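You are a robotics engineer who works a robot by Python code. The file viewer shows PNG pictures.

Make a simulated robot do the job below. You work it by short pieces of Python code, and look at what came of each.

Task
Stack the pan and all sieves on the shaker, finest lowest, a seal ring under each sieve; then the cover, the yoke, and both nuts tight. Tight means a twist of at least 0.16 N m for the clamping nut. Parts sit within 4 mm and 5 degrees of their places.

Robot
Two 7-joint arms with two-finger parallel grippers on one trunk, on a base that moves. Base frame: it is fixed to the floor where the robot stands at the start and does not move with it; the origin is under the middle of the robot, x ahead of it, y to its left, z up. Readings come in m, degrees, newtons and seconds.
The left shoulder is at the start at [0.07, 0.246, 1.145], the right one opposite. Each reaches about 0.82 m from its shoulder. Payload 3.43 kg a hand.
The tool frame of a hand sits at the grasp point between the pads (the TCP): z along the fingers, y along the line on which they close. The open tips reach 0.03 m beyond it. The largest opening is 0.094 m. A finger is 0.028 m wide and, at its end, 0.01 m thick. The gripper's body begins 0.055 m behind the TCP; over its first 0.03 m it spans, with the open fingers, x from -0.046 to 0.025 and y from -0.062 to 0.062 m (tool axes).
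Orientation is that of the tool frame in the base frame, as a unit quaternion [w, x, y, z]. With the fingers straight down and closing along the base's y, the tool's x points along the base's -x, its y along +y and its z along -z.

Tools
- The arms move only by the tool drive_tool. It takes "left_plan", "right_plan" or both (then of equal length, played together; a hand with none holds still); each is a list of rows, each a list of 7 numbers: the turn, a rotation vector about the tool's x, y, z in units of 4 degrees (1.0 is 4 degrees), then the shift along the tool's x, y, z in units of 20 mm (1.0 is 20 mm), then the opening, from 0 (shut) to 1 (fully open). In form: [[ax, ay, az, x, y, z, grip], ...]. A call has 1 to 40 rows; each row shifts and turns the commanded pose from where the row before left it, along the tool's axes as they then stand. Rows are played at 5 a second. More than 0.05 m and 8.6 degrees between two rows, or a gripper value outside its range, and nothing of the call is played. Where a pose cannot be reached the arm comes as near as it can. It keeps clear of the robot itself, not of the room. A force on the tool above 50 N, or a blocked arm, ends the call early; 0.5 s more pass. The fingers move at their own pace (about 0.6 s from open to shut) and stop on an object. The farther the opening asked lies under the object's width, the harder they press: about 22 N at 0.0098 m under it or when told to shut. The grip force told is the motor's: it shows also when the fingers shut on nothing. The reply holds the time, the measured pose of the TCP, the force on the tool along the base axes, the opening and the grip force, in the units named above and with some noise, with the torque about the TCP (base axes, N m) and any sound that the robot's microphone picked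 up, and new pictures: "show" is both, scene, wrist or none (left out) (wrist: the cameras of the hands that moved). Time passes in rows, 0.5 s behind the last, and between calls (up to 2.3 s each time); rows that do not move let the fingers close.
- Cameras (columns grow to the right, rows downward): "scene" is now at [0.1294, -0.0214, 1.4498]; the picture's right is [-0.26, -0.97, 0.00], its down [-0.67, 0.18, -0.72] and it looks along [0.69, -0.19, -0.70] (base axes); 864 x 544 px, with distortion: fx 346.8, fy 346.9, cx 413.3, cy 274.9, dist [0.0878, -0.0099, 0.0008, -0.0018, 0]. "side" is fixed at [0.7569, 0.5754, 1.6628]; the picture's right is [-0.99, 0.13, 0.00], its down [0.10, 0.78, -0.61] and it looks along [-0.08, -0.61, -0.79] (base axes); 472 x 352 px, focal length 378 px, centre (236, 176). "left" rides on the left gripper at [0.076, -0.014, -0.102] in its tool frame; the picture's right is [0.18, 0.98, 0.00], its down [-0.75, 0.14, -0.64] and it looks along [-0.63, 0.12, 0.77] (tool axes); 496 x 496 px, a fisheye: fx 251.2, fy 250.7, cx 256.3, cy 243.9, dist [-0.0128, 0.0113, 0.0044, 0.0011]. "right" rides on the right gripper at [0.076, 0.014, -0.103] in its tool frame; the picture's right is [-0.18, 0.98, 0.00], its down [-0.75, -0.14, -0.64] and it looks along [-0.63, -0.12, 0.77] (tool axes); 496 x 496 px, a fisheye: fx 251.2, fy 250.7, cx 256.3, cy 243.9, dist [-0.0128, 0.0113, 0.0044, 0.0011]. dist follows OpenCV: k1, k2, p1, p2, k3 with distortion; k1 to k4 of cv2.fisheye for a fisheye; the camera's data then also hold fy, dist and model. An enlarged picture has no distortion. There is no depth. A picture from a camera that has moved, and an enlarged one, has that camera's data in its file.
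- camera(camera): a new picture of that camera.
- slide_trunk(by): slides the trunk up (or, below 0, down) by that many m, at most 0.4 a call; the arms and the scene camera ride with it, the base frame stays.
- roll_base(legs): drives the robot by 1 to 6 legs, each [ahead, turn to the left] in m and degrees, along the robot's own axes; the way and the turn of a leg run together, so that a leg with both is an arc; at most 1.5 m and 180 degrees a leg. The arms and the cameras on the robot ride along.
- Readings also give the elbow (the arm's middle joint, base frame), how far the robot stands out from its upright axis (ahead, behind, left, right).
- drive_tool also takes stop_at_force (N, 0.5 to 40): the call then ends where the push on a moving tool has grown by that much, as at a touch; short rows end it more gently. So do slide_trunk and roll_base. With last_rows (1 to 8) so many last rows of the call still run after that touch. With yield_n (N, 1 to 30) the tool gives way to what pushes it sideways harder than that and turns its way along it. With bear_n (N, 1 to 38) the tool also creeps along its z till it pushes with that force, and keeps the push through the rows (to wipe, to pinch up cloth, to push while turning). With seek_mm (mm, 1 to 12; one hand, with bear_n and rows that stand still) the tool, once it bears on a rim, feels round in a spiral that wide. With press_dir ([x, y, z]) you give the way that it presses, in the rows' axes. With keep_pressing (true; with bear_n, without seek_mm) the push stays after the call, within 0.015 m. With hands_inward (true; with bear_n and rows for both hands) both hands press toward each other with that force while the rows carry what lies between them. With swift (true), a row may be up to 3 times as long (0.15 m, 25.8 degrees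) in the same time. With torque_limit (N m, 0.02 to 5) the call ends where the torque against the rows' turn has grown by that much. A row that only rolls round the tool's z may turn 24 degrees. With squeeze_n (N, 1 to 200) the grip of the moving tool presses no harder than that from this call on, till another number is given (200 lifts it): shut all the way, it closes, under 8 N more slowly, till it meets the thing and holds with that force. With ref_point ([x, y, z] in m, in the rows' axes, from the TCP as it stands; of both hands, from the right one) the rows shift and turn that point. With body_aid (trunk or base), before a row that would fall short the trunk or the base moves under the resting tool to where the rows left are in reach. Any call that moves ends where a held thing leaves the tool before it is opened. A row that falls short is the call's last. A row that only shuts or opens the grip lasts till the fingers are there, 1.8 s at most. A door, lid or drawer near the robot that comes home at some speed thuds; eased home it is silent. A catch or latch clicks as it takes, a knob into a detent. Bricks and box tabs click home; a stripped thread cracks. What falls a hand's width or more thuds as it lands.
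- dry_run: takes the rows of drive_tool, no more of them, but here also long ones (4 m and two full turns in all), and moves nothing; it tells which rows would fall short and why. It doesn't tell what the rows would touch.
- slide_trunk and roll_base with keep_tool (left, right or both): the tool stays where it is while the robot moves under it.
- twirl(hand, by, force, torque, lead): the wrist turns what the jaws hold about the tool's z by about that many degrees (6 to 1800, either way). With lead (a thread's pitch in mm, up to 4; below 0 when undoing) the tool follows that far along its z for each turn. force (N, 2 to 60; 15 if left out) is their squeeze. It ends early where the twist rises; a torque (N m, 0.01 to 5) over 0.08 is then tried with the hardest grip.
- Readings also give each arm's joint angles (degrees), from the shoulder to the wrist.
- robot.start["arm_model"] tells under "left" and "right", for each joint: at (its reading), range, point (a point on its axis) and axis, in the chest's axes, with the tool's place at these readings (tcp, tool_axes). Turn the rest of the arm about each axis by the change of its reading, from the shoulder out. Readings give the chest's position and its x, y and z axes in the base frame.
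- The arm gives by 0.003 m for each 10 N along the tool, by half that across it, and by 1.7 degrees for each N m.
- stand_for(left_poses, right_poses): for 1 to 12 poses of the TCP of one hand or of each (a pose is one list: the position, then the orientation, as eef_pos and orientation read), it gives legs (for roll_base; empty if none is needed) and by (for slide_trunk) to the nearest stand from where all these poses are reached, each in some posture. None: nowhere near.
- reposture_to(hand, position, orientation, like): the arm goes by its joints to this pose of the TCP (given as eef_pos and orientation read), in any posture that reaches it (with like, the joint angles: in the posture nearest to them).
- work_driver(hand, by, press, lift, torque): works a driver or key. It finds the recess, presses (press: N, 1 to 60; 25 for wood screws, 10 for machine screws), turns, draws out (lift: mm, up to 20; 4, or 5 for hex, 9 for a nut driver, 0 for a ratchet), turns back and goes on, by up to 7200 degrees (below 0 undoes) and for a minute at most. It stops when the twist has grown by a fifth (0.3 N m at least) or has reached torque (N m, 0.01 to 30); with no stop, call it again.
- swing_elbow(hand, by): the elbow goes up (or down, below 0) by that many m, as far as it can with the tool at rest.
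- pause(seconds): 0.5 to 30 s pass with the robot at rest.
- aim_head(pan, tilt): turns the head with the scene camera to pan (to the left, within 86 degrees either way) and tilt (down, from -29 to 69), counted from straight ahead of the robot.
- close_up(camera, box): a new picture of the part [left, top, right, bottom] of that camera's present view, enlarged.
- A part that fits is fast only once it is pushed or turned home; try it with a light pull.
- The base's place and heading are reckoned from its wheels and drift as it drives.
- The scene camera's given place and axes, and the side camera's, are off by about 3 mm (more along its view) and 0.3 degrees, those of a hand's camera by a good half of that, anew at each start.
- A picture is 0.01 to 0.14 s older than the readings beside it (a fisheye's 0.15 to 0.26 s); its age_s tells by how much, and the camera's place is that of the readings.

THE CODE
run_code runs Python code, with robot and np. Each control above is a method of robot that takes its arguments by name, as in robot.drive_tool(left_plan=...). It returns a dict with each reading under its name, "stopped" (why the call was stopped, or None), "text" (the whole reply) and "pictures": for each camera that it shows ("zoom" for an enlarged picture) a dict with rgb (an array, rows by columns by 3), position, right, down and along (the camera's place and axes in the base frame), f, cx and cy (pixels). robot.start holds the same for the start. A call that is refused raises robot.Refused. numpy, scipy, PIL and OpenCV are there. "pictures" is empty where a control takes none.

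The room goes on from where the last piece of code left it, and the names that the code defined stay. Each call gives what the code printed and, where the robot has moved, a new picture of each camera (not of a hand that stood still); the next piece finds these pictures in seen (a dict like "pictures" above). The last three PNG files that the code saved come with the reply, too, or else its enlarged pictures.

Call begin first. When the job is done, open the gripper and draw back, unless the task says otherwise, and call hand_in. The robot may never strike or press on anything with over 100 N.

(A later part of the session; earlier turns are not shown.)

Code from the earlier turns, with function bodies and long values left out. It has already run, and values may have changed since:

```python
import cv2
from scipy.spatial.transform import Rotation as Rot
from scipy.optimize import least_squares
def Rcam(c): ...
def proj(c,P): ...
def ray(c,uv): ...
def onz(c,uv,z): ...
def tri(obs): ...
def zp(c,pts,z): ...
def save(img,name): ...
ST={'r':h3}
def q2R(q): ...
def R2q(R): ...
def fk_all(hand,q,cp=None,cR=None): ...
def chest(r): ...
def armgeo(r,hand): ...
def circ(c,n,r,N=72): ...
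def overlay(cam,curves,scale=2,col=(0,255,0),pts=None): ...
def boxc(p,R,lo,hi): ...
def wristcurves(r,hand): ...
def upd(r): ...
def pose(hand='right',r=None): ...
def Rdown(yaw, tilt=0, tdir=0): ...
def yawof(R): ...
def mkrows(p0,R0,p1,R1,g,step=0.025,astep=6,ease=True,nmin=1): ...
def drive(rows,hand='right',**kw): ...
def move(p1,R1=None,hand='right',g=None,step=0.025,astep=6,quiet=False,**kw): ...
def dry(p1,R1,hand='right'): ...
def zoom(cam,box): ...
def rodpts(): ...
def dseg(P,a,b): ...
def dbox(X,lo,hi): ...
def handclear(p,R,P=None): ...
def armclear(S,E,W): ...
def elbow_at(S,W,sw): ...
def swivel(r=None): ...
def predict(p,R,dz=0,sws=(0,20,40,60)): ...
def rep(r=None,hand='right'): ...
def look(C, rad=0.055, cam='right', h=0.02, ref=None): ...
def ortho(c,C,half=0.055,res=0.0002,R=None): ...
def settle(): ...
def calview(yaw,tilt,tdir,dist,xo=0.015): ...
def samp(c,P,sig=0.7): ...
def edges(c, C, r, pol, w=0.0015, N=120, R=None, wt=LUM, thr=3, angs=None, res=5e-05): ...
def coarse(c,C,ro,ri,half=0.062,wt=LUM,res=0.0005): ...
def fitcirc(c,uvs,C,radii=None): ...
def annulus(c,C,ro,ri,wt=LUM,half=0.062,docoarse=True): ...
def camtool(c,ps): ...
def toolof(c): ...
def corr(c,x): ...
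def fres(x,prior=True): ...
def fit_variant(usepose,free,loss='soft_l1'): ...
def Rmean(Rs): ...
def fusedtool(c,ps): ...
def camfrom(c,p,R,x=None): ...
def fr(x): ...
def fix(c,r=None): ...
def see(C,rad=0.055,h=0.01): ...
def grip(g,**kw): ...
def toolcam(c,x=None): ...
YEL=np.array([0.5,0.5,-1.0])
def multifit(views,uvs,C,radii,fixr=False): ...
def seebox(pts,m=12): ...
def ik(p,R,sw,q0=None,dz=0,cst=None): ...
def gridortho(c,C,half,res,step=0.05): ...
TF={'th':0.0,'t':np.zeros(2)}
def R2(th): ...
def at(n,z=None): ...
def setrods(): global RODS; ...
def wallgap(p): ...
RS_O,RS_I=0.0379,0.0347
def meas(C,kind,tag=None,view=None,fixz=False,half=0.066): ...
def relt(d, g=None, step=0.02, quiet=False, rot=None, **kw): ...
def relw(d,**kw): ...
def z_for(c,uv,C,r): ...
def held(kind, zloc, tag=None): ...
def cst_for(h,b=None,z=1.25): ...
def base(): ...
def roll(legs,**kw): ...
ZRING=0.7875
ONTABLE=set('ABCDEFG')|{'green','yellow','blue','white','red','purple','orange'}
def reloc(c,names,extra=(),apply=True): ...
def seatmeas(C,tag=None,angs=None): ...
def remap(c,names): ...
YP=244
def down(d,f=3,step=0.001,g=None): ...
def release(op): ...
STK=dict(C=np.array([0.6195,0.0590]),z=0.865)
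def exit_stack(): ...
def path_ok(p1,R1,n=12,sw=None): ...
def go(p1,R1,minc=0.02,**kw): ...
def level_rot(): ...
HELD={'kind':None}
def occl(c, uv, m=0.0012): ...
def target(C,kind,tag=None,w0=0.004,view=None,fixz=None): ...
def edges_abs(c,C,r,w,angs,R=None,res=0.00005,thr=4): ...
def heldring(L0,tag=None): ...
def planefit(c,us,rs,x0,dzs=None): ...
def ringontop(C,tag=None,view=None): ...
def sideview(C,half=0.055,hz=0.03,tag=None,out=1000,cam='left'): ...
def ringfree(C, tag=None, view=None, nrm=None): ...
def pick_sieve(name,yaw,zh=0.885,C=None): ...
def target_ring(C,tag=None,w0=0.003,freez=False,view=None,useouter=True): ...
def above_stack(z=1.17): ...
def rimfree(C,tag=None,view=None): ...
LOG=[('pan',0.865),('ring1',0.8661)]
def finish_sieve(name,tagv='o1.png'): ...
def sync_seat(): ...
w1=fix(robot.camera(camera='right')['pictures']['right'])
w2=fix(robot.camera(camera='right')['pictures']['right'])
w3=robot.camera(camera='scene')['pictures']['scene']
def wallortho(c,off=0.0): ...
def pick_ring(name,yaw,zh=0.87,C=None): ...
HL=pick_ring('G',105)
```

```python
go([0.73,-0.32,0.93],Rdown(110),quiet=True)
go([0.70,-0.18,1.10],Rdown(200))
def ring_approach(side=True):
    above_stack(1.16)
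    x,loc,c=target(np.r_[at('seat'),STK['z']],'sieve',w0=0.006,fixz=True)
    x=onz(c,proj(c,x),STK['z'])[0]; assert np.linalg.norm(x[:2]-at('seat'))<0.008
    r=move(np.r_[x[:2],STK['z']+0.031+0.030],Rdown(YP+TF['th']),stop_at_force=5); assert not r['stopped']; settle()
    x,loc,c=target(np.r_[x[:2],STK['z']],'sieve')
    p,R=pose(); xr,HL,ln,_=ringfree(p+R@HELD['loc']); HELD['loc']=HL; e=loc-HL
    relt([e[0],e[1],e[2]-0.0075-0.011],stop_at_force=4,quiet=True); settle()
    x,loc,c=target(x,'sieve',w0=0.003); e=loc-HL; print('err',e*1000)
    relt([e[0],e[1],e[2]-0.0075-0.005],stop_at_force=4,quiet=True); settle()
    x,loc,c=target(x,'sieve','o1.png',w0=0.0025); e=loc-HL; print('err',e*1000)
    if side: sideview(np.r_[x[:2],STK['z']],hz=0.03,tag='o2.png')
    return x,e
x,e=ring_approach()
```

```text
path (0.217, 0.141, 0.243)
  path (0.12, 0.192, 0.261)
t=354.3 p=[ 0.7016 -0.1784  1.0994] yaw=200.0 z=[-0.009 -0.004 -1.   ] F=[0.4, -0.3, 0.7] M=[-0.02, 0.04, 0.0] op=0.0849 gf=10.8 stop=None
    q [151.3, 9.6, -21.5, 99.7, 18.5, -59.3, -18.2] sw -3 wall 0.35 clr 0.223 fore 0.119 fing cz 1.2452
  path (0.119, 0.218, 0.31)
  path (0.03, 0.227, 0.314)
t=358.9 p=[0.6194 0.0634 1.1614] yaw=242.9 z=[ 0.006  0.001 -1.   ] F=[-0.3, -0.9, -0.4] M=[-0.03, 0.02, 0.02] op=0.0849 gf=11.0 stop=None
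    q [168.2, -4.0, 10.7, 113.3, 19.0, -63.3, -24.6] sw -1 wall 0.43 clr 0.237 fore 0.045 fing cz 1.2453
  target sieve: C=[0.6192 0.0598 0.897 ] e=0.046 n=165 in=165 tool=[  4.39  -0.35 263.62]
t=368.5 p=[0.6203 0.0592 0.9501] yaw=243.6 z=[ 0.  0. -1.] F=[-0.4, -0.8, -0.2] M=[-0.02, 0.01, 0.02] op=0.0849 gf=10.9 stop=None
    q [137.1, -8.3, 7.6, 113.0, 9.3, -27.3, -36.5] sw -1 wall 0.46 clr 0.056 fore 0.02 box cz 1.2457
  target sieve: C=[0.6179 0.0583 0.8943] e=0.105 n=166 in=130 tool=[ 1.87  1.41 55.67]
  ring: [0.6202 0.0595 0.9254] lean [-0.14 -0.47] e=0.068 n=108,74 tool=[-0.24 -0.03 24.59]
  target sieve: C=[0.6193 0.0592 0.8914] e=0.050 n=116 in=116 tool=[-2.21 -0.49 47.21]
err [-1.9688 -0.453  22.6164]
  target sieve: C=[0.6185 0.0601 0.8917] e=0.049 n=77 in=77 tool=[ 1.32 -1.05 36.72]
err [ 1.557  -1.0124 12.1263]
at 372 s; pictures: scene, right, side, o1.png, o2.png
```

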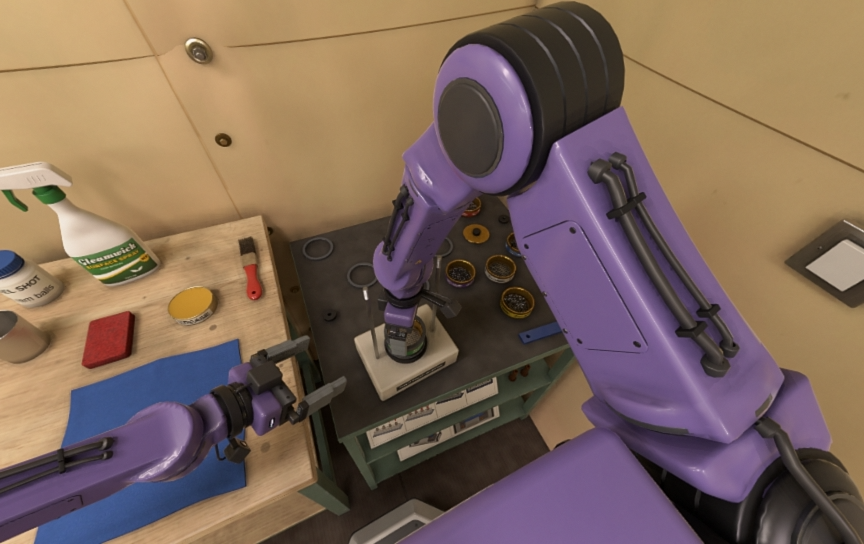

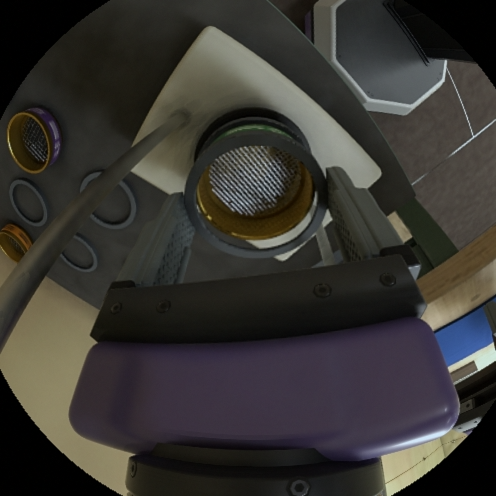

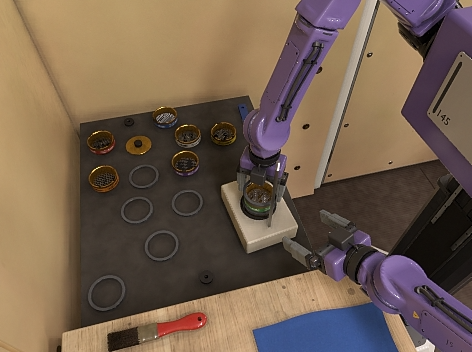

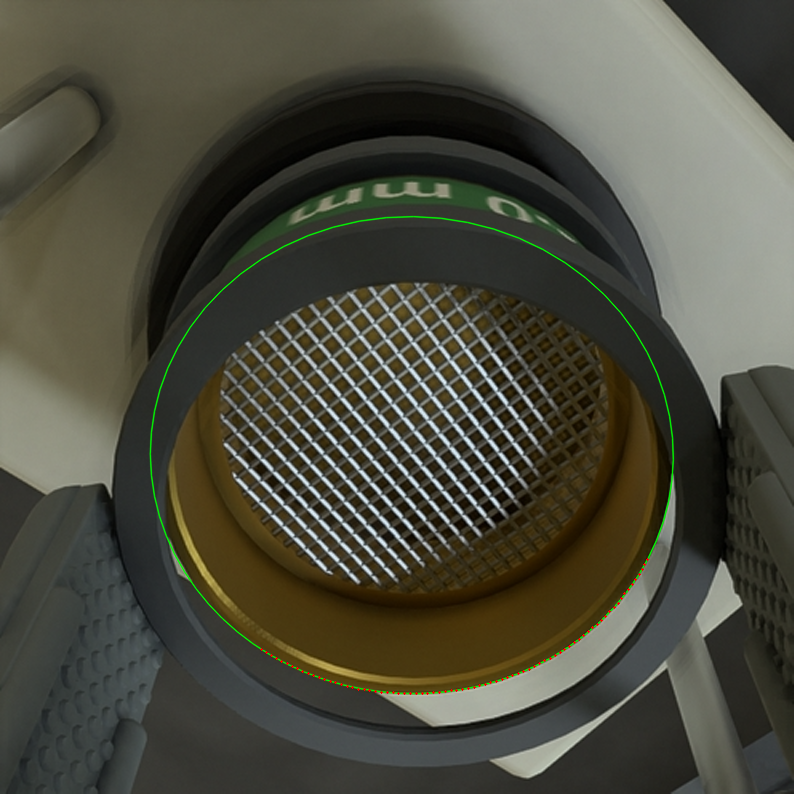

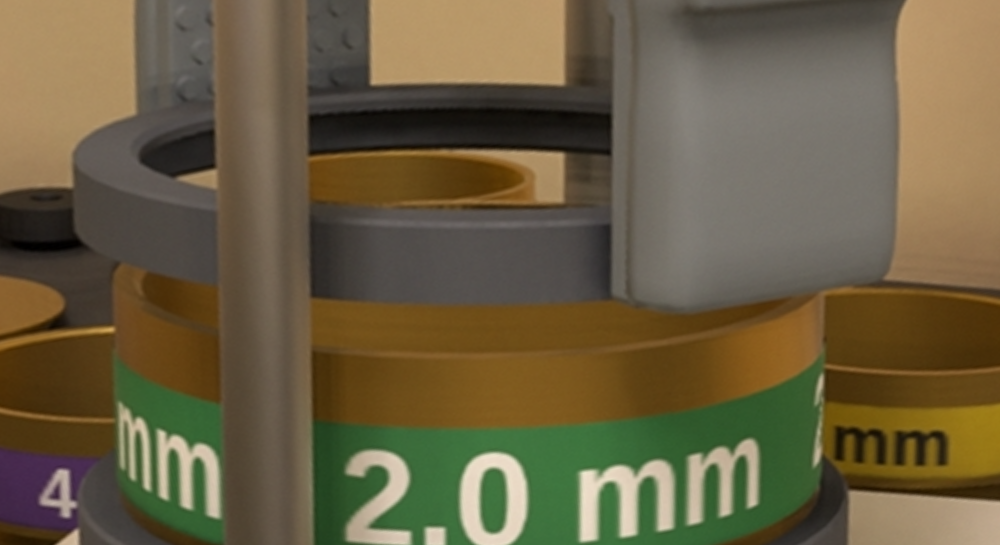

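```python
def sidegap(C,zs,tag=None):
    # left silhouette (mm, along picture right) at given heights
    v=sideview(C,hz=0.03,tag=tag); return v
c=see(np.r_[x[:2],0.8913],0.058,0.03)
im=overlay(c,[circ(x-[0,0,dz],[0,0,1],r) for dz,r in ((0,RS_O),(0.0225,0.0381),(0.021,0.0313),(0.021,0.0345))],scale=2); save(im,'o1.png')
x0=x.copy()
for d in ([0.0008,-0.001],[0,0],[-0.001,0],[0.001,0],[0,0.001],[0,-0.001]):
    relt([d[0],d[1],0],quiet=True); settle()
    xx,loc,c=target(x0,'sieve',w0=0.0025,fixz=True)
    p,R=c['tool']; o=R.T@(c['position']-p); l2=o+(loc-o)*(0.0372-o[2])/(loc[2]-o[2]); print(d,'-> at z=37.2',(l2*1000).round(2),pose()[0])
```

```text
target sieve: C=[0.6188 0.0602 0.8917] e=0.045 n=57 in=57 tool=[-1.08  0.25 37.53]
[0.0008, -0.001] -> at z=37.2 [-0.9   0.28 37.2 ] [0.6185 0.0594 0.9291]
  target sieve: C=[0.6188 0.0602 0.8917] e=0.043 n=58 in=58 tool=[-1.09  0.27 37.53]
[0, 0] -> at z=37.2 [-0.91  0.3  37.2 ] [0.6185 0.0594 0.9291]
  target sieve: C=[0.6193 0.059  0.8917] e=0.047 n=70 in=70 tool=[ 0.33  0.19 36.96]
[-0.001, 0] -> at z=37.2 [ 0.21  0.16 37.2 ] [0.6194 0.0586 0.9285]
  target sieve: C=[0.6192 0.0601 0.8917] e=0.045 n=74 in=74 tool=[-0.81  0.39 38.22]
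[0.001, 0] -> at z=37.2 [-0.26  0.49 37.2 ] [0.6188 0.059  0.9299]
  target sieve: C=[0.619  0.06   0.8917] e=0.025 n=60 in=60 tool=[-0.32 -0.97 37.04]
[0, 0.001] -> at z=37.2 [-0.4  -0.99 37.2 ] [0.618  0.0594 0.9282]
  target sieve: C=[0.6194 0.0594 0.8917] e=0.039 n=67 in=67 tool=[-0.23  0.05 37.2 ]
[0, -0.001] -> at z=37.2 [-0.23  0.05 37.2 ] [0.6187 0.0593 0.9289]
at 379 s; pictures: scene, side, o1.png
```

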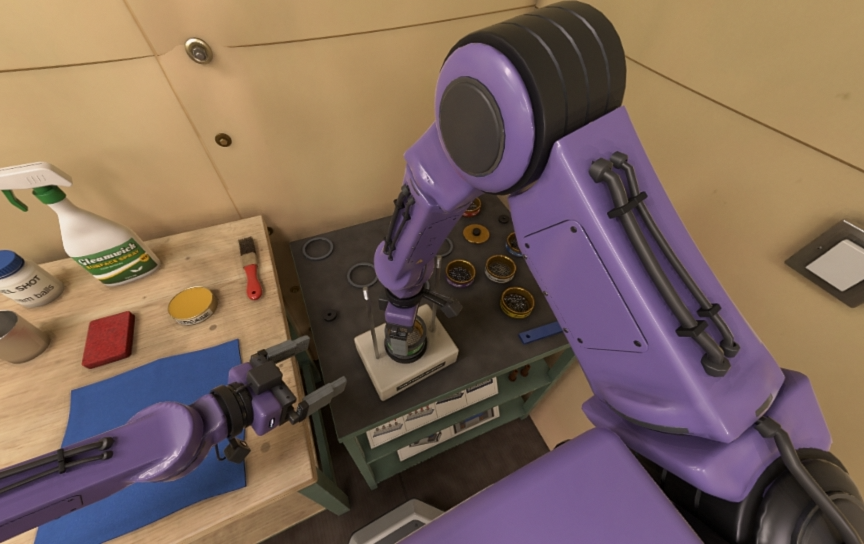

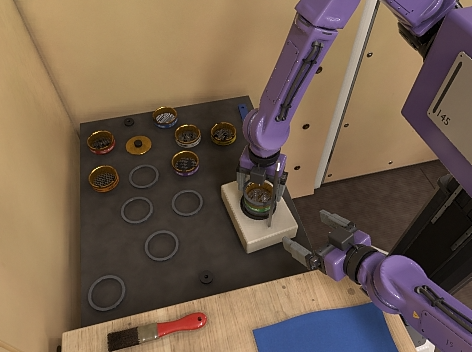

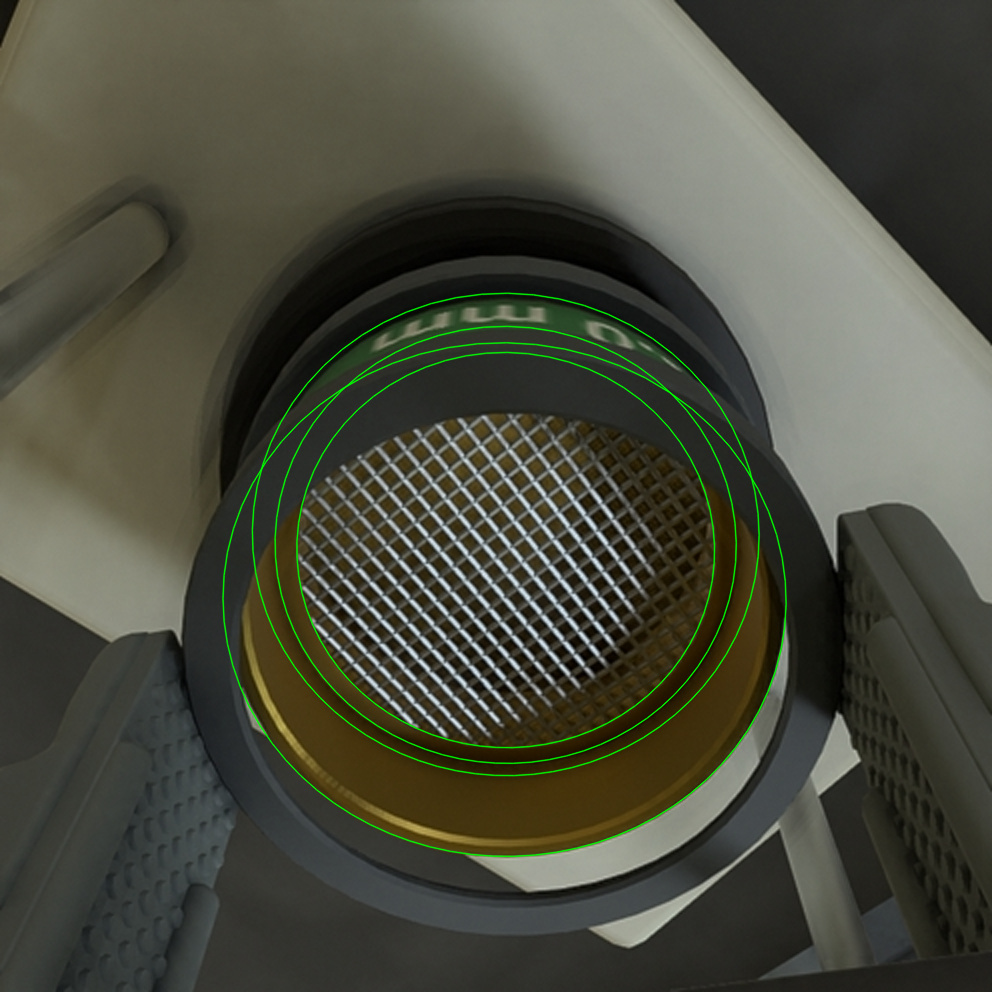

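```python
def target2(C,tag=None,w0=0.0025,view=None,dzw=0.0235):
    c=view or see(C,0.056,0.025); x=np.array(C,float); p,R=c['tool']; a0=np.degrees(np.arctan2(*(c['position']-x)[[1,0]]))
    for it,w in enumerate((w0,0.0015,0.0008)):
        uo,_=edges(c,x,RS_O,-1,w,angs=np.linspace(a0+80,a0+280,200),wt=YEL); uo=uo[~occl(c,uo)]
        uw=edges_abs(c,x-[0,0,dzw],0.0381,min(w,0.0015),np.linspace(a0-40,a0+40,80),thr=8); uw=uw[~occl(c,uw,m=0.0006)]
        def parts(y):
            out=[]
            for uv,r,dz in ((uo,RS_O,0),(uw,0.0381,-dzw)):
                if len(uv): P=onz(c,uv,y[2]+dz); out.append((np.hypot(P[:,0]-y[0],P[:,1]-y[1])-r)*1000)
                else: out.append(np.zeros(0))
            return out
        pw=1000 if it==0 else 250
        s=least_squares(lambda y:np.r_[np.concatenate(parts(y)[:1 if it==0 else 2]),(y[2]-C[2])*pw*np.ones(1 if it else 30)*0.5],x,loss='soft_l1',f_scale=0.15,x_scale=0.001); x=s.x
    loc=R.T@(x-p)
    print(f'  target2: C={x} tool={(loc*1000).round(2)}',[(len(a),round(float(np.median(a)),2),round(float(np.median(np.abs(a))),2)) if len(a) else None for a in parts(x)])
    if tag:
        im=overlay(c,[circ(x,[0,0,1],RS_O)],scale=1.6)
        for uv in (uo,uw):
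            for q in uv: cv2.circle(im,(int((q[0]+.5)*1.6),int((q[1]+.5)*1.6)),1,(255,0,0),-1)
        save(im,tag)
    return x,loc,c
x,loc,c=target2(np.r_[x0[:2],STK['z']],'o1.png'); print((loc-HELD['loc'])*1000)
v=sideview(np.r_[x[:2],STK['z']],hz=0.03,tag='o2.png')
```

```text
target2: C=[0.6203 0.0604 0.8901] tool=[-1.59 -0.26 38.79] [(102, 0.0, 0.05), (67, -0.06, 0.31)]
[-1.3488 -0.2309 14.2017]
at 379 s; pictures: o1.png, o2.png
```

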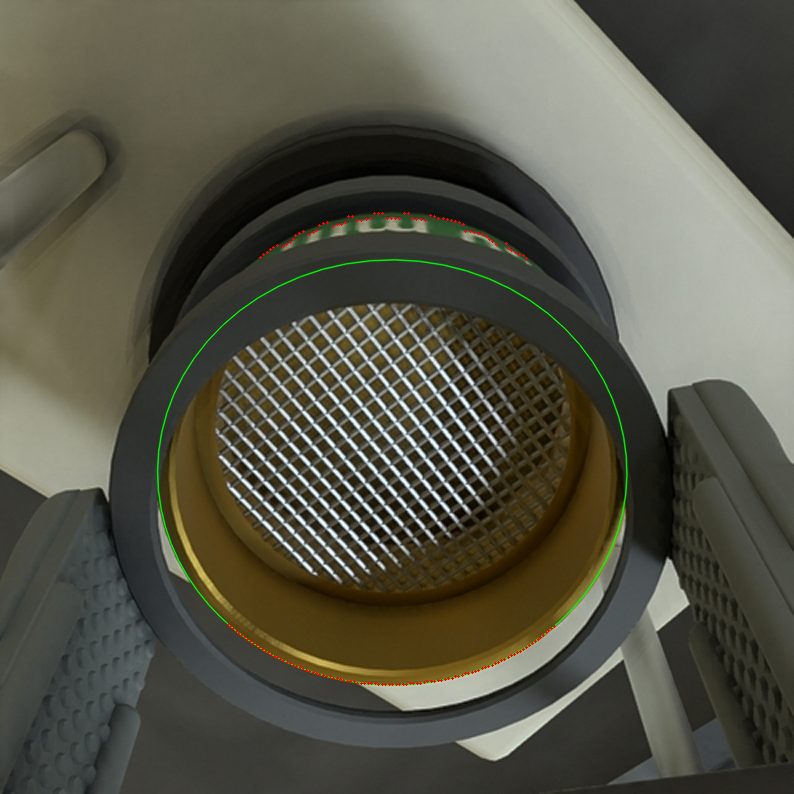

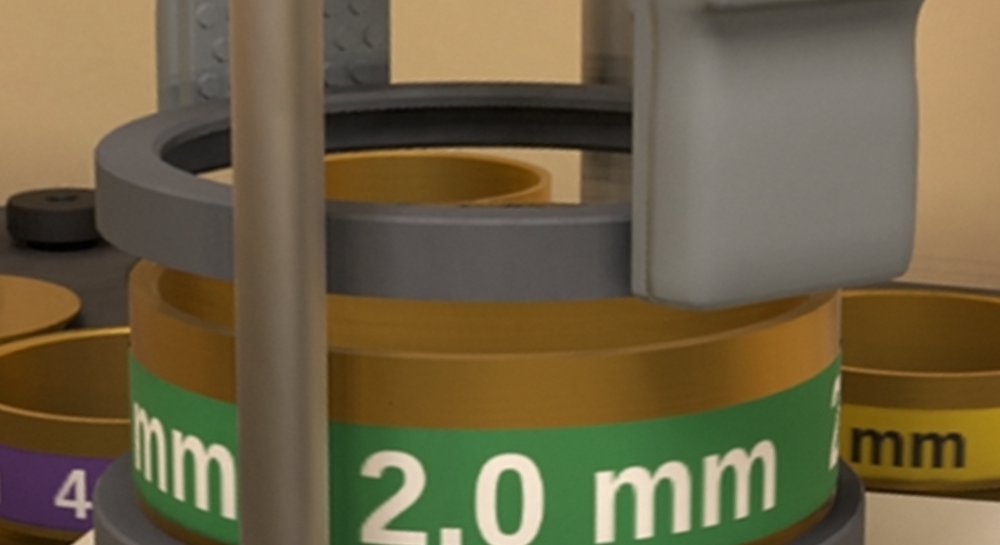

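```python
relt([-0.0009,-0.0001,0.001],quiet=True); settle()
x,loc,c=target2(np.r_[x0[:2],0.8905]); print((loc-HELD['loc'])*1000)
v=sideview(np.r_[x[:2],STK['z']],hz=0.03,tag='o1.png')
down(0.016,f=2.5,step=0.0007); settle(); rep()
p,R=pose(); xr,loc,ln,_=ringfree(p+R@HELD['loc']); print('ring top over rim mm',(xr[2]-0.8905)*1000)
v=sideview(np.r_[x[:2],STK['z']],hz=0.03,tag='o2.png')
```

```text
target2: C=[0.6199 0.0601 0.8904] tool=[-0.37 -0.48 37.55] [(100, 0.01, 0.06), (77, 0.1, 0.24)]
[-0.1321 -0.4464 12.9585]
t=384.8 p=[0.6197 0.061  0.9154] yaw=243.6 z=[ 0.  0. -1.] F=[0.1, 0.3, 1.0] M=[-0.02, 0.01, -0.01] op=0.0849 gf=10.8 stop=stopped in row 20 (right hand): the force on the tool changed by as much as was asked; the commanded pose now lies on the row's line, as far along as the tool got
    q [131.0, -9.1, 6.9, 110.6, 8.0, -23.0, -37.3] sw -1 wall 0.46 clr 0.033 fore 0.014 wrist cz 1.2457
    TEXT: ["stopped in row 20 (right hand): the force on the tool changed by as much as was asked; the commanded pose now lies on the row's line, as far along as the tool got"]
t=385.4 p=[0.6181 0.0606 0.9157] yaw=243.6 z=[ 0.  0. -1.] F=[0.8, 0.1, 0.1] M=[-0.04, -0.04, 0.0] op=0.0849 gf=10.5 stop=None
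    q [131.1, -9.2, 7.0, 110.8, 8.0, -22.8, -37.3] sw 0 wall 0.46 clr 0.034 fore 0.014 wrist cz 1.2457
  ring: [0.6187 0.061  0.8918] lean [0.02 0.02] e=0.054 n=109,81 tool=[-0.19 -0.07 24.42]
ring top over rim mm 1.2704021730575166
at 385 s; pictures: scene, right, side, o1.png, o2.png
```

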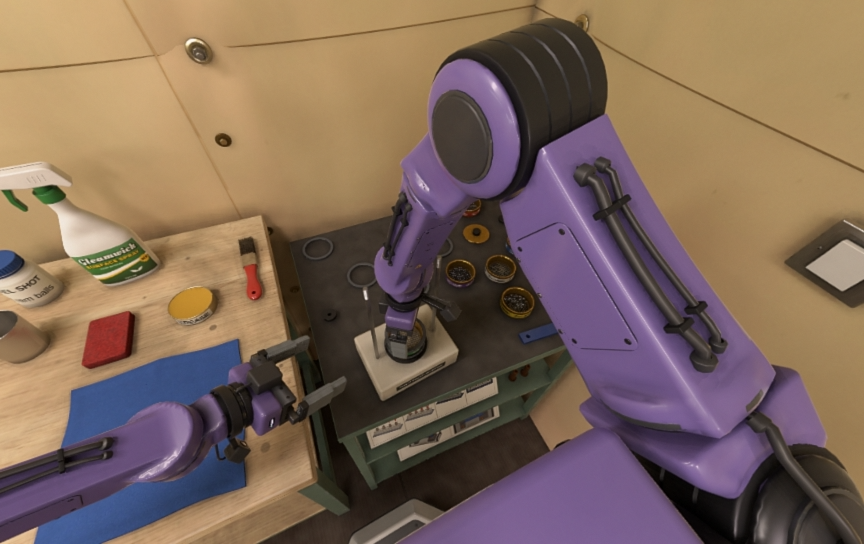

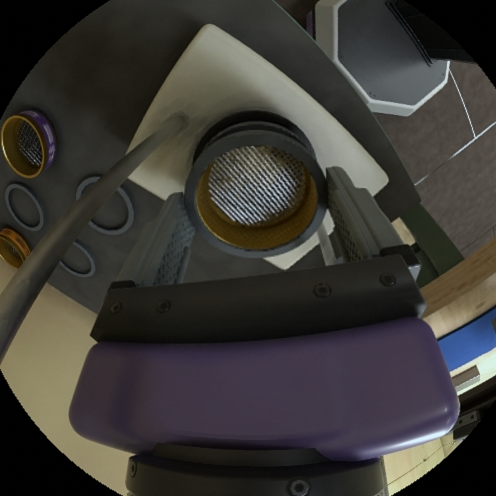

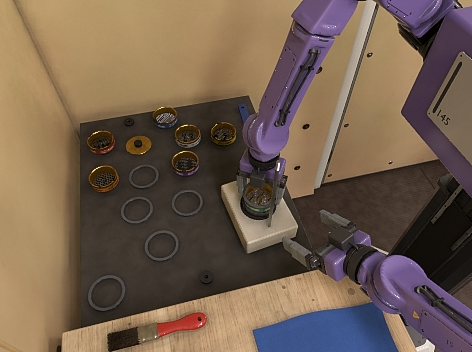

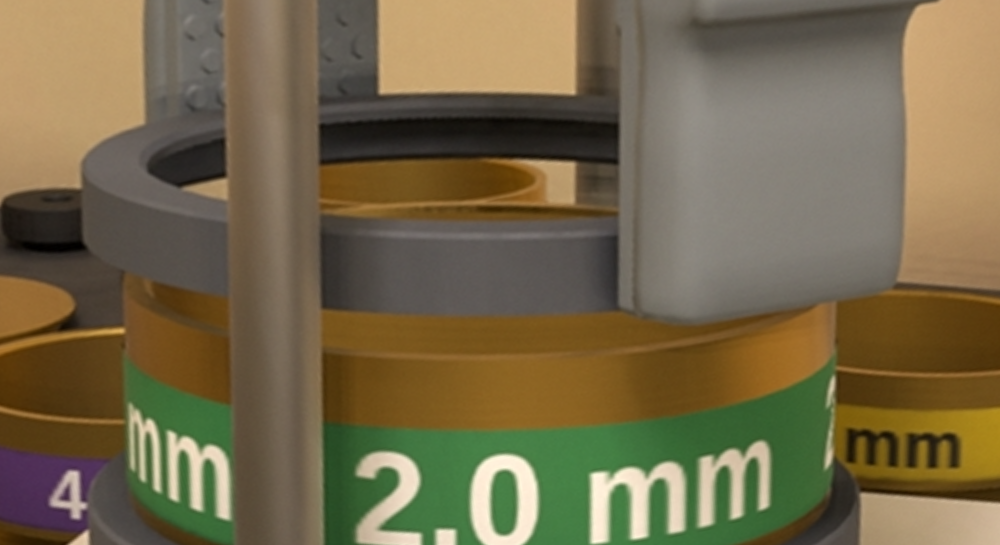

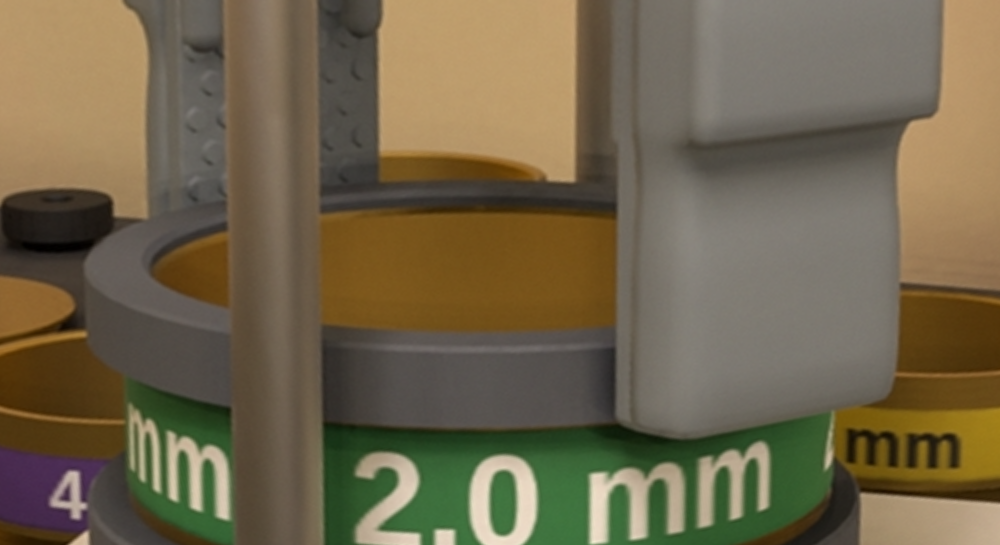

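```python
def finish_ring(name,tagv='o2.png'):
    release(0.094); HELD['kind']=None; p,R=pose(); x=p+R@HELD['loc']
    relt([0,0,-0.035],step=0.008,quiet=True); settle()
    xr,loc,ln,c=ringfree(x)
    print('  ring top over rim mm',(xr[2]-STK['z'])*1000); LOG.append((name,xr[2])); STK['z']=xr[2]; STK['C']=xr[:2]
    if tagv: sideview(np.r_[xr[:2],xr[2]-0.012],hz=0.035,tag=tagv)
    assert np.hypot(*ln)<1.5
    sync_seat()
STK['z']=0.8905
finish_ring('ring2')
exit_stack()
go(at('yellow',1.12)+[0,0.05,0],Rdown(244),g=1.0)
HL=pick_sieve('yellow',222)
```

```text
t=386.5 p=[0.6182 0.0607 0.9156] yaw=243.6 z=[ 0.  0. -1.] F=[0.8, 0.1, 0.4] M=[0.02, -0.01, -0.01] op=0.094 gf=0.1 stop=None
    q [131.1, -9.2, 7.0, 110.7, 8.0, -22.9, -37.3] sw 0 wall 0.46 clr 0.034 fore 0.013 wrist cz 1.2457
  ring: [0.6183 0.0598 0.8931] lean [-0.06  0.18] e=0.051 n=149,77 tool=[-0.28  0.73 58.68]
  ring top over rim mm 2.58146081714139
t=397.6 p=[0.6182 0.0609 1.1552] yaw=243.1 z=[ 0.002  0.001 -1.   ] F=[0.0, -0.7, 0.9] M=[-0.01, 0.02, -0.05] op=0.094 gf=0.1 stop=None
    q [167.3, -3.2, 10.7, 113.5, 17.8, -62.5, -24.5] sw -0 wall 0.43 clr 0.232 fore 0.042 fing cz 1.2455
  path (0.013, 0.212, 0.304)
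Traceback (most recent call last):
  File "code66", line 13, in <module>
    go(at('yellow',1.12)+[0,0.05,0],Rdown(244),g=1.0)
    ~~^^^^^^^^^^^^^^^^^^^^^^^^^^^^^^^^^^^^^^^^^^^^^^^
  File "code39", line 19, in go
    assert ok!='out of reach' and ok[0]>=minc and ok[1]>=minc-0.005 and ok[2]>0.11, 'too close'
           ^^^^^^^^^^^^^^^^^^^^^^^^^^^^^^^^^^^^^^^^^^^^^^^^^^^^^^^^^^^^^^^^^^^^^^^
AssertionError: too close
at 398 s; pictures: scene, right, side, o2.png
```

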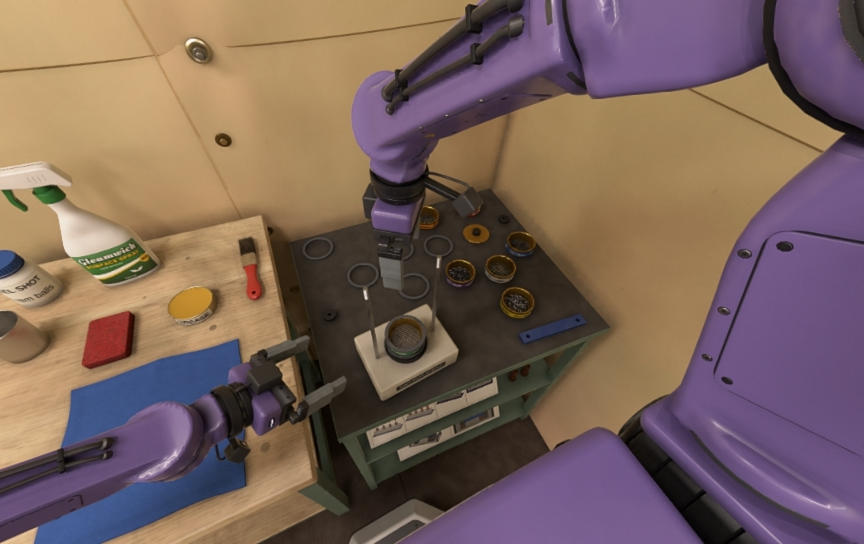

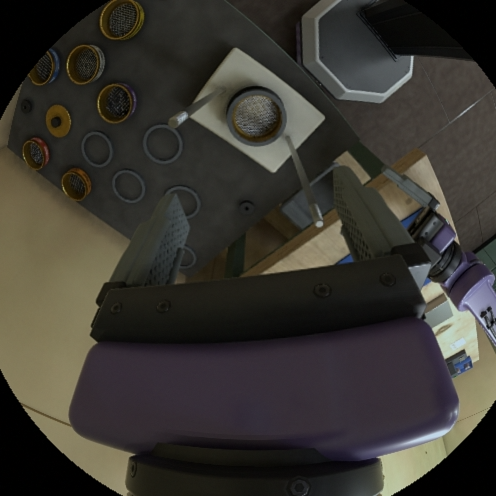

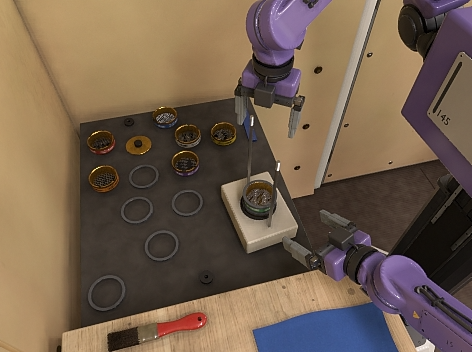

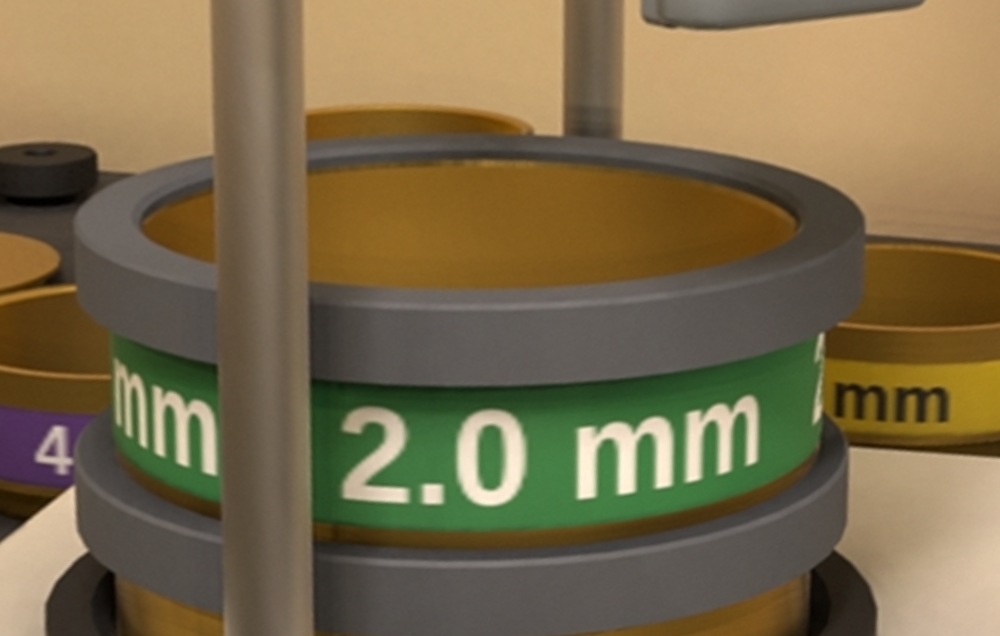

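```python
STK['z']=0.8925
go(at('yellow',1.157)+[0,0.04,0],Rdown(225),g=1.0)
HL=pick_sieve('yellow',205)
```

```text
path (0.026, 0.225, 0.308)
t=400.7 p=[ 0.6775 -0.1992  1.155 ] yaw=225.4 z=[-0.006 -0.002 -1.   ] F=[-0.6, -1.2, 0.5] M=[0.02, 0.03, -0.04] op=0.094 gf=0.2 stop=None
    q [163.6, 15.3, -21.1, 102.5, 9.0, -67.0, -35.5] sw 8 wall 0.32 clr 0.275 fore 0.139 fing cz 1.2459
  path (0.139, 0.167, 0.214)
t=403.8 p=[ 0.6766 -0.2406  0.8853] yaw=204.8 z=[ 0.005  0.003 -1.   ] F=[0.9, -0.9, 0.4] M=[0.02, -0.01, 0.02] op=0.094 gf=0.0 stop=None
    q [124.7, 28.7, -16.4, 94.4, 4.0, -29.4, -35.9] sw 2 wall 0.27 clr 0.173 fore 0.168 body cz 1.2459
  meas sieve: C=[ 0.6837 -0.2427  0.8123] (at given z [ 0.6835 -0.2428], r 37.85 34.90) e=0.097/0.040 n=231 tool=[-4.87 -4.85 73.93]
  meas sieve: C=[ 0.6838 -0.2425  0.8112] (at given z [ 0.6832 -0.2426], r 37.63 34.62) e=0.094/0.040 n=222 tool=[ 3.21 -1.13 41.44]
  meas sieve: C=[ 0.6839 -0.2426  0.8109] (at given z [ 0.6836 -0.2427], r 37.79 34.77) e=0.111/0.041 n=229 tool=[-0.84  1.11 17.94]
t=411.0 p=[ 0.6823 -0.2434  0.8291] yaw=204.8 z=[ 0.006  0.001 -1.   ] F=[-1.0, 0.9, 0.0] M=[0.01, -0.01, 0.01] op=0.0769 gf=13.7 stop=None
    q [112.6, 31.1, -10.7, 85.6, 3.9, -27.0, -37.0] sw 2 wall 0.26 clr 0.167 fore 0.172 body cz 1.2459
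  held sieve: level fit [-0.14 -0.03 17.93] e=0.074 n=226; free fit [-0.01 -0.02 17.57] lean x,y [-0.47 -0.09] e=0.042
at 413 s; pictures: scene, right, side, o1.png
```

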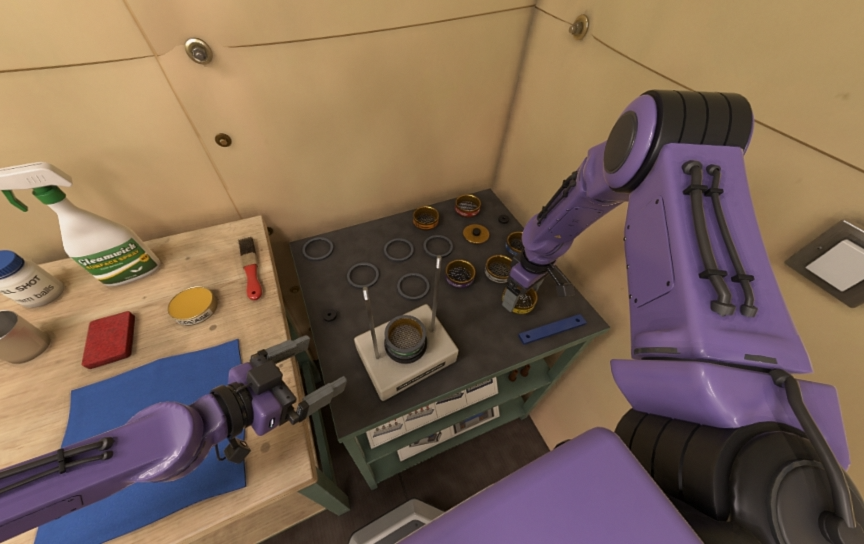

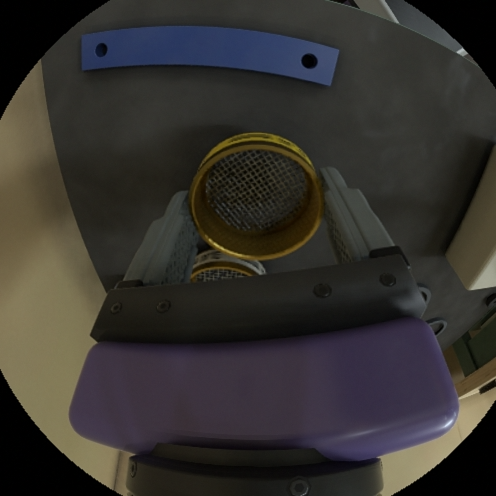

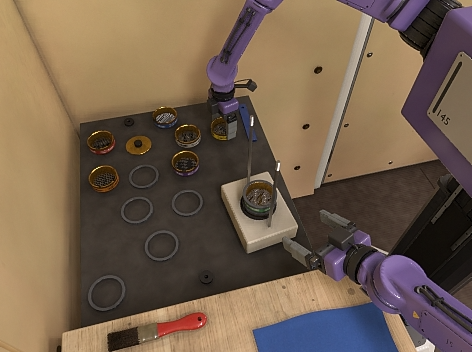

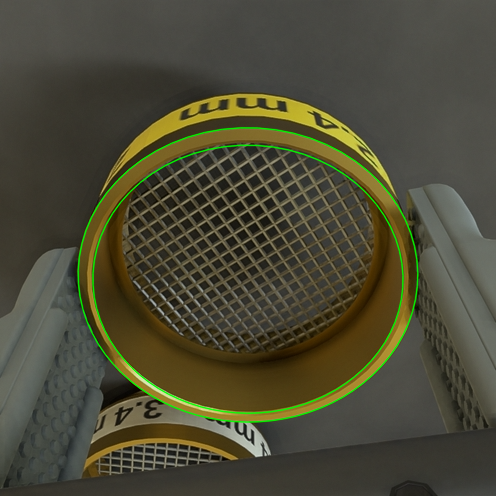

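```python
def sieve_approach():
    HL=HELD['loc']; above_stack(1.17)
    x,loc,c=target_ring(np.r_[at('seat'),STK['z']],w0=0.006,useouter=False)
    assert np.linalg.norm(x[:2]-at('seat'))<0.008
    r=move(np.r_[x[:2],STK['z']+HL[2]+0.032+0.030],Rdown(YP+TF['th']),stop_at_force=5); assert not r['stopped']; settle()
    for gap in (0.020,0.012,0.008):
        x,loc,c=target_ring(x,useouter=False,w0=0.003); e=loc-HL; assert np.hypot(*e[:2])<0.005
        r=relt([e[0]*0.85,e[1]*0.85,e[2]-0.032-gap],quiet=True,step=0.005); settle()
    for k in range(3):
        x,loc,c=target_ring(x,'o1.png',w0=0.0015); e=loc-HL; print('err',e*1000); assert np.hypot(*e[:2])<0.003
        if np.hypot(*e[:2])<0.00035: break
        relt([e[0]*0.8,e[1]*0.8,0.0005],quiet=True); settle()
    return x,e
def sieve_insert(e,tries=6):
    HL=HELD['loc']; zexp=STK['z']+0.0243+HL[2]
    d=e[2]-0.0243+0.004
    for k in range(tries):
        r=down(min(d,0.027),f=3.5,step=0.0007); r=upd(robot.pause(seconds=1.5)); p,R=pose()
        F=R.T@np.array(r['right_contact_force']); M=R.T@np.array(r['right_moment']); over=p[2]-zexp
        print('  over mm %.1f'%(over*1000),'F tool',F.round(1),'M tool',M.round(2))
        if over<0.002: return True
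        if np.hypot(*F[:2])>0.9: s=F[:2]/np.hypot(*F[:2])*0.0007
        else: return False
        relt([s[0],s[1],-0.0003],quiet=True); d=over+0.004
    return False
go([0.69,-0.20,1.10],Rdown(230))
x,e=sieve_approach()
ok=sieve_insert(e); print(ok)
sideview(np.r_[x[:2],STK['z']+0.005],hz=0.04,tag='o2.png');
```

```text
path (0.14, 0.154, 0.23)
t=416.4 p=[ 0.6891 -0.197   1.1028] yaw=229.8 z=[-0.001  0.002 -1.   ] F=[-0.3, 0.5, 0.0] M=[0.02, 0.01, 0.02] op=0.0769 gf=12.9 stop=None
    q [157.0, 18.4, -19.3, 102.3, 4.9, -58.7, -41.3] sw 9 wall 0.31 clr 0.238 fore 0.137 fing cz 1.2456
  path (0.137, 0.234, 0.265)
  path (0.04, 0.235, 0.275)
t=421.2 p=[0.616  0.061  1.1694] yaw=243.4 z=[-0.001 -0.003 -1.   ] F=[-0.2, -0.1, -1.2] M=[0.0, -0.01, -0.01] op=0.0769 gf=12.9 stop=None
    q [169.1, -2.7, 11.1, 113.0, 18.3, -65.5, -23.2] sw -0 wall 0.42 clr 0.245 fore 0.053 fing cz 1.2456
  target ring: C=[0.6188 0.0604 0.8925] tool=[ -0.81  -2.72 277.76] [(167, 0.05, 0.08), (36, 0.18, 0.18), (83, 0.04, 0.06)]
t=430.2 p=[0.6207 0.0606 0.9733] yaw=243.4 z=[ 0.    -0.004 -1.   ] F=[-0.2, -0.1, -0.7] M=[0.0, 0.03, 0.01] op=0.0769 gf=13.4 stop=None
    q [141.1, -7.8, 8.4, 114.2, 9.0, -30.5, -34.2] sw -1 wall 0.46 clr 0.076 fore 0.019 box cz 1.2456
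  target ring: C=[0.6189 0.0606 0.8925] tool=[-0.59  1.   80.08] [(90, -0.01, 0.06), (9, 0.04, 0.04), (89, -0.01, 0.06)]
  target ring: C=[0.6187 0.0605 0.8925] tool=[-0.84  1.44 69.96] [(70, -0.01, 0.07), (9, -0.0, 0.04), (88, -0.03, 0.04)]
  target ring: C=[0.6191 0.0603 0.8925] tool=[-0.34 -0.48 62.92] [(42, -0.01, 0.07), (9, 0.07, 0.07), (95, -0.02, 0.03)]
  target ring: C=[0.6186 0.0603 0.8925] tool=[ 0.06  0.47 57.42] [(28, 0.05, 0.05), (4, 0.0, 0.03), (93, 0.0, 0.05)]
err [ 0.1954  0.4938 39.4922]
  target ring: C=[0.6187 0.0603 0.8925] tool=[ 0.03  0.41 57.42] [(28, 0.04, 0.05), (3, -0.02, 0.02), (95, -0.01, 0.05)]
err [ 0.1691  0.432  39.4931]
  target ring: C=[0.6184 0.0607 0.8925] tool=[-0.15 -0.98 57.2 ] [(1, 0.18, 0.18), (8, 0.05, 0.05), (92, 0.01, 0.04)]
err [-0.0179 -0.9569 39.2695]
t=444.5 p=[0.6188 0.0592 0.9333] yaw=243.3 z=[ 0.003 -0.001 -1.   ] F=[-0.1, -0.6, 0.5] M=[0.05, -0.02, 0.02] op=0.0766 gf=13.0 stop=stopped in row 25 (right hand): the force on the tool changed by as much as was asked; the commanded pose now lies on the row's line, as far along as the tool got
    q [134.3, -8.4, 7.6, 112.1, 7.3, -24.9, -35.6] sw -1 wall 0.46 clr 0.046 fore 0.019 wrist cz 1.2456
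    TEXT: ["stopped in row 25 (right hand): the force on the tool changed by as much as was asked; the commanded pose now lies on the row's line, as far along as the tool got"]
  over mm -0.6 F tool [-0.6  0.1 -0.6] M tool [ 0.01 -0.05  0.  ]
True
at 446 s; pictures: scene, right, side, o1.png, o2.png
```

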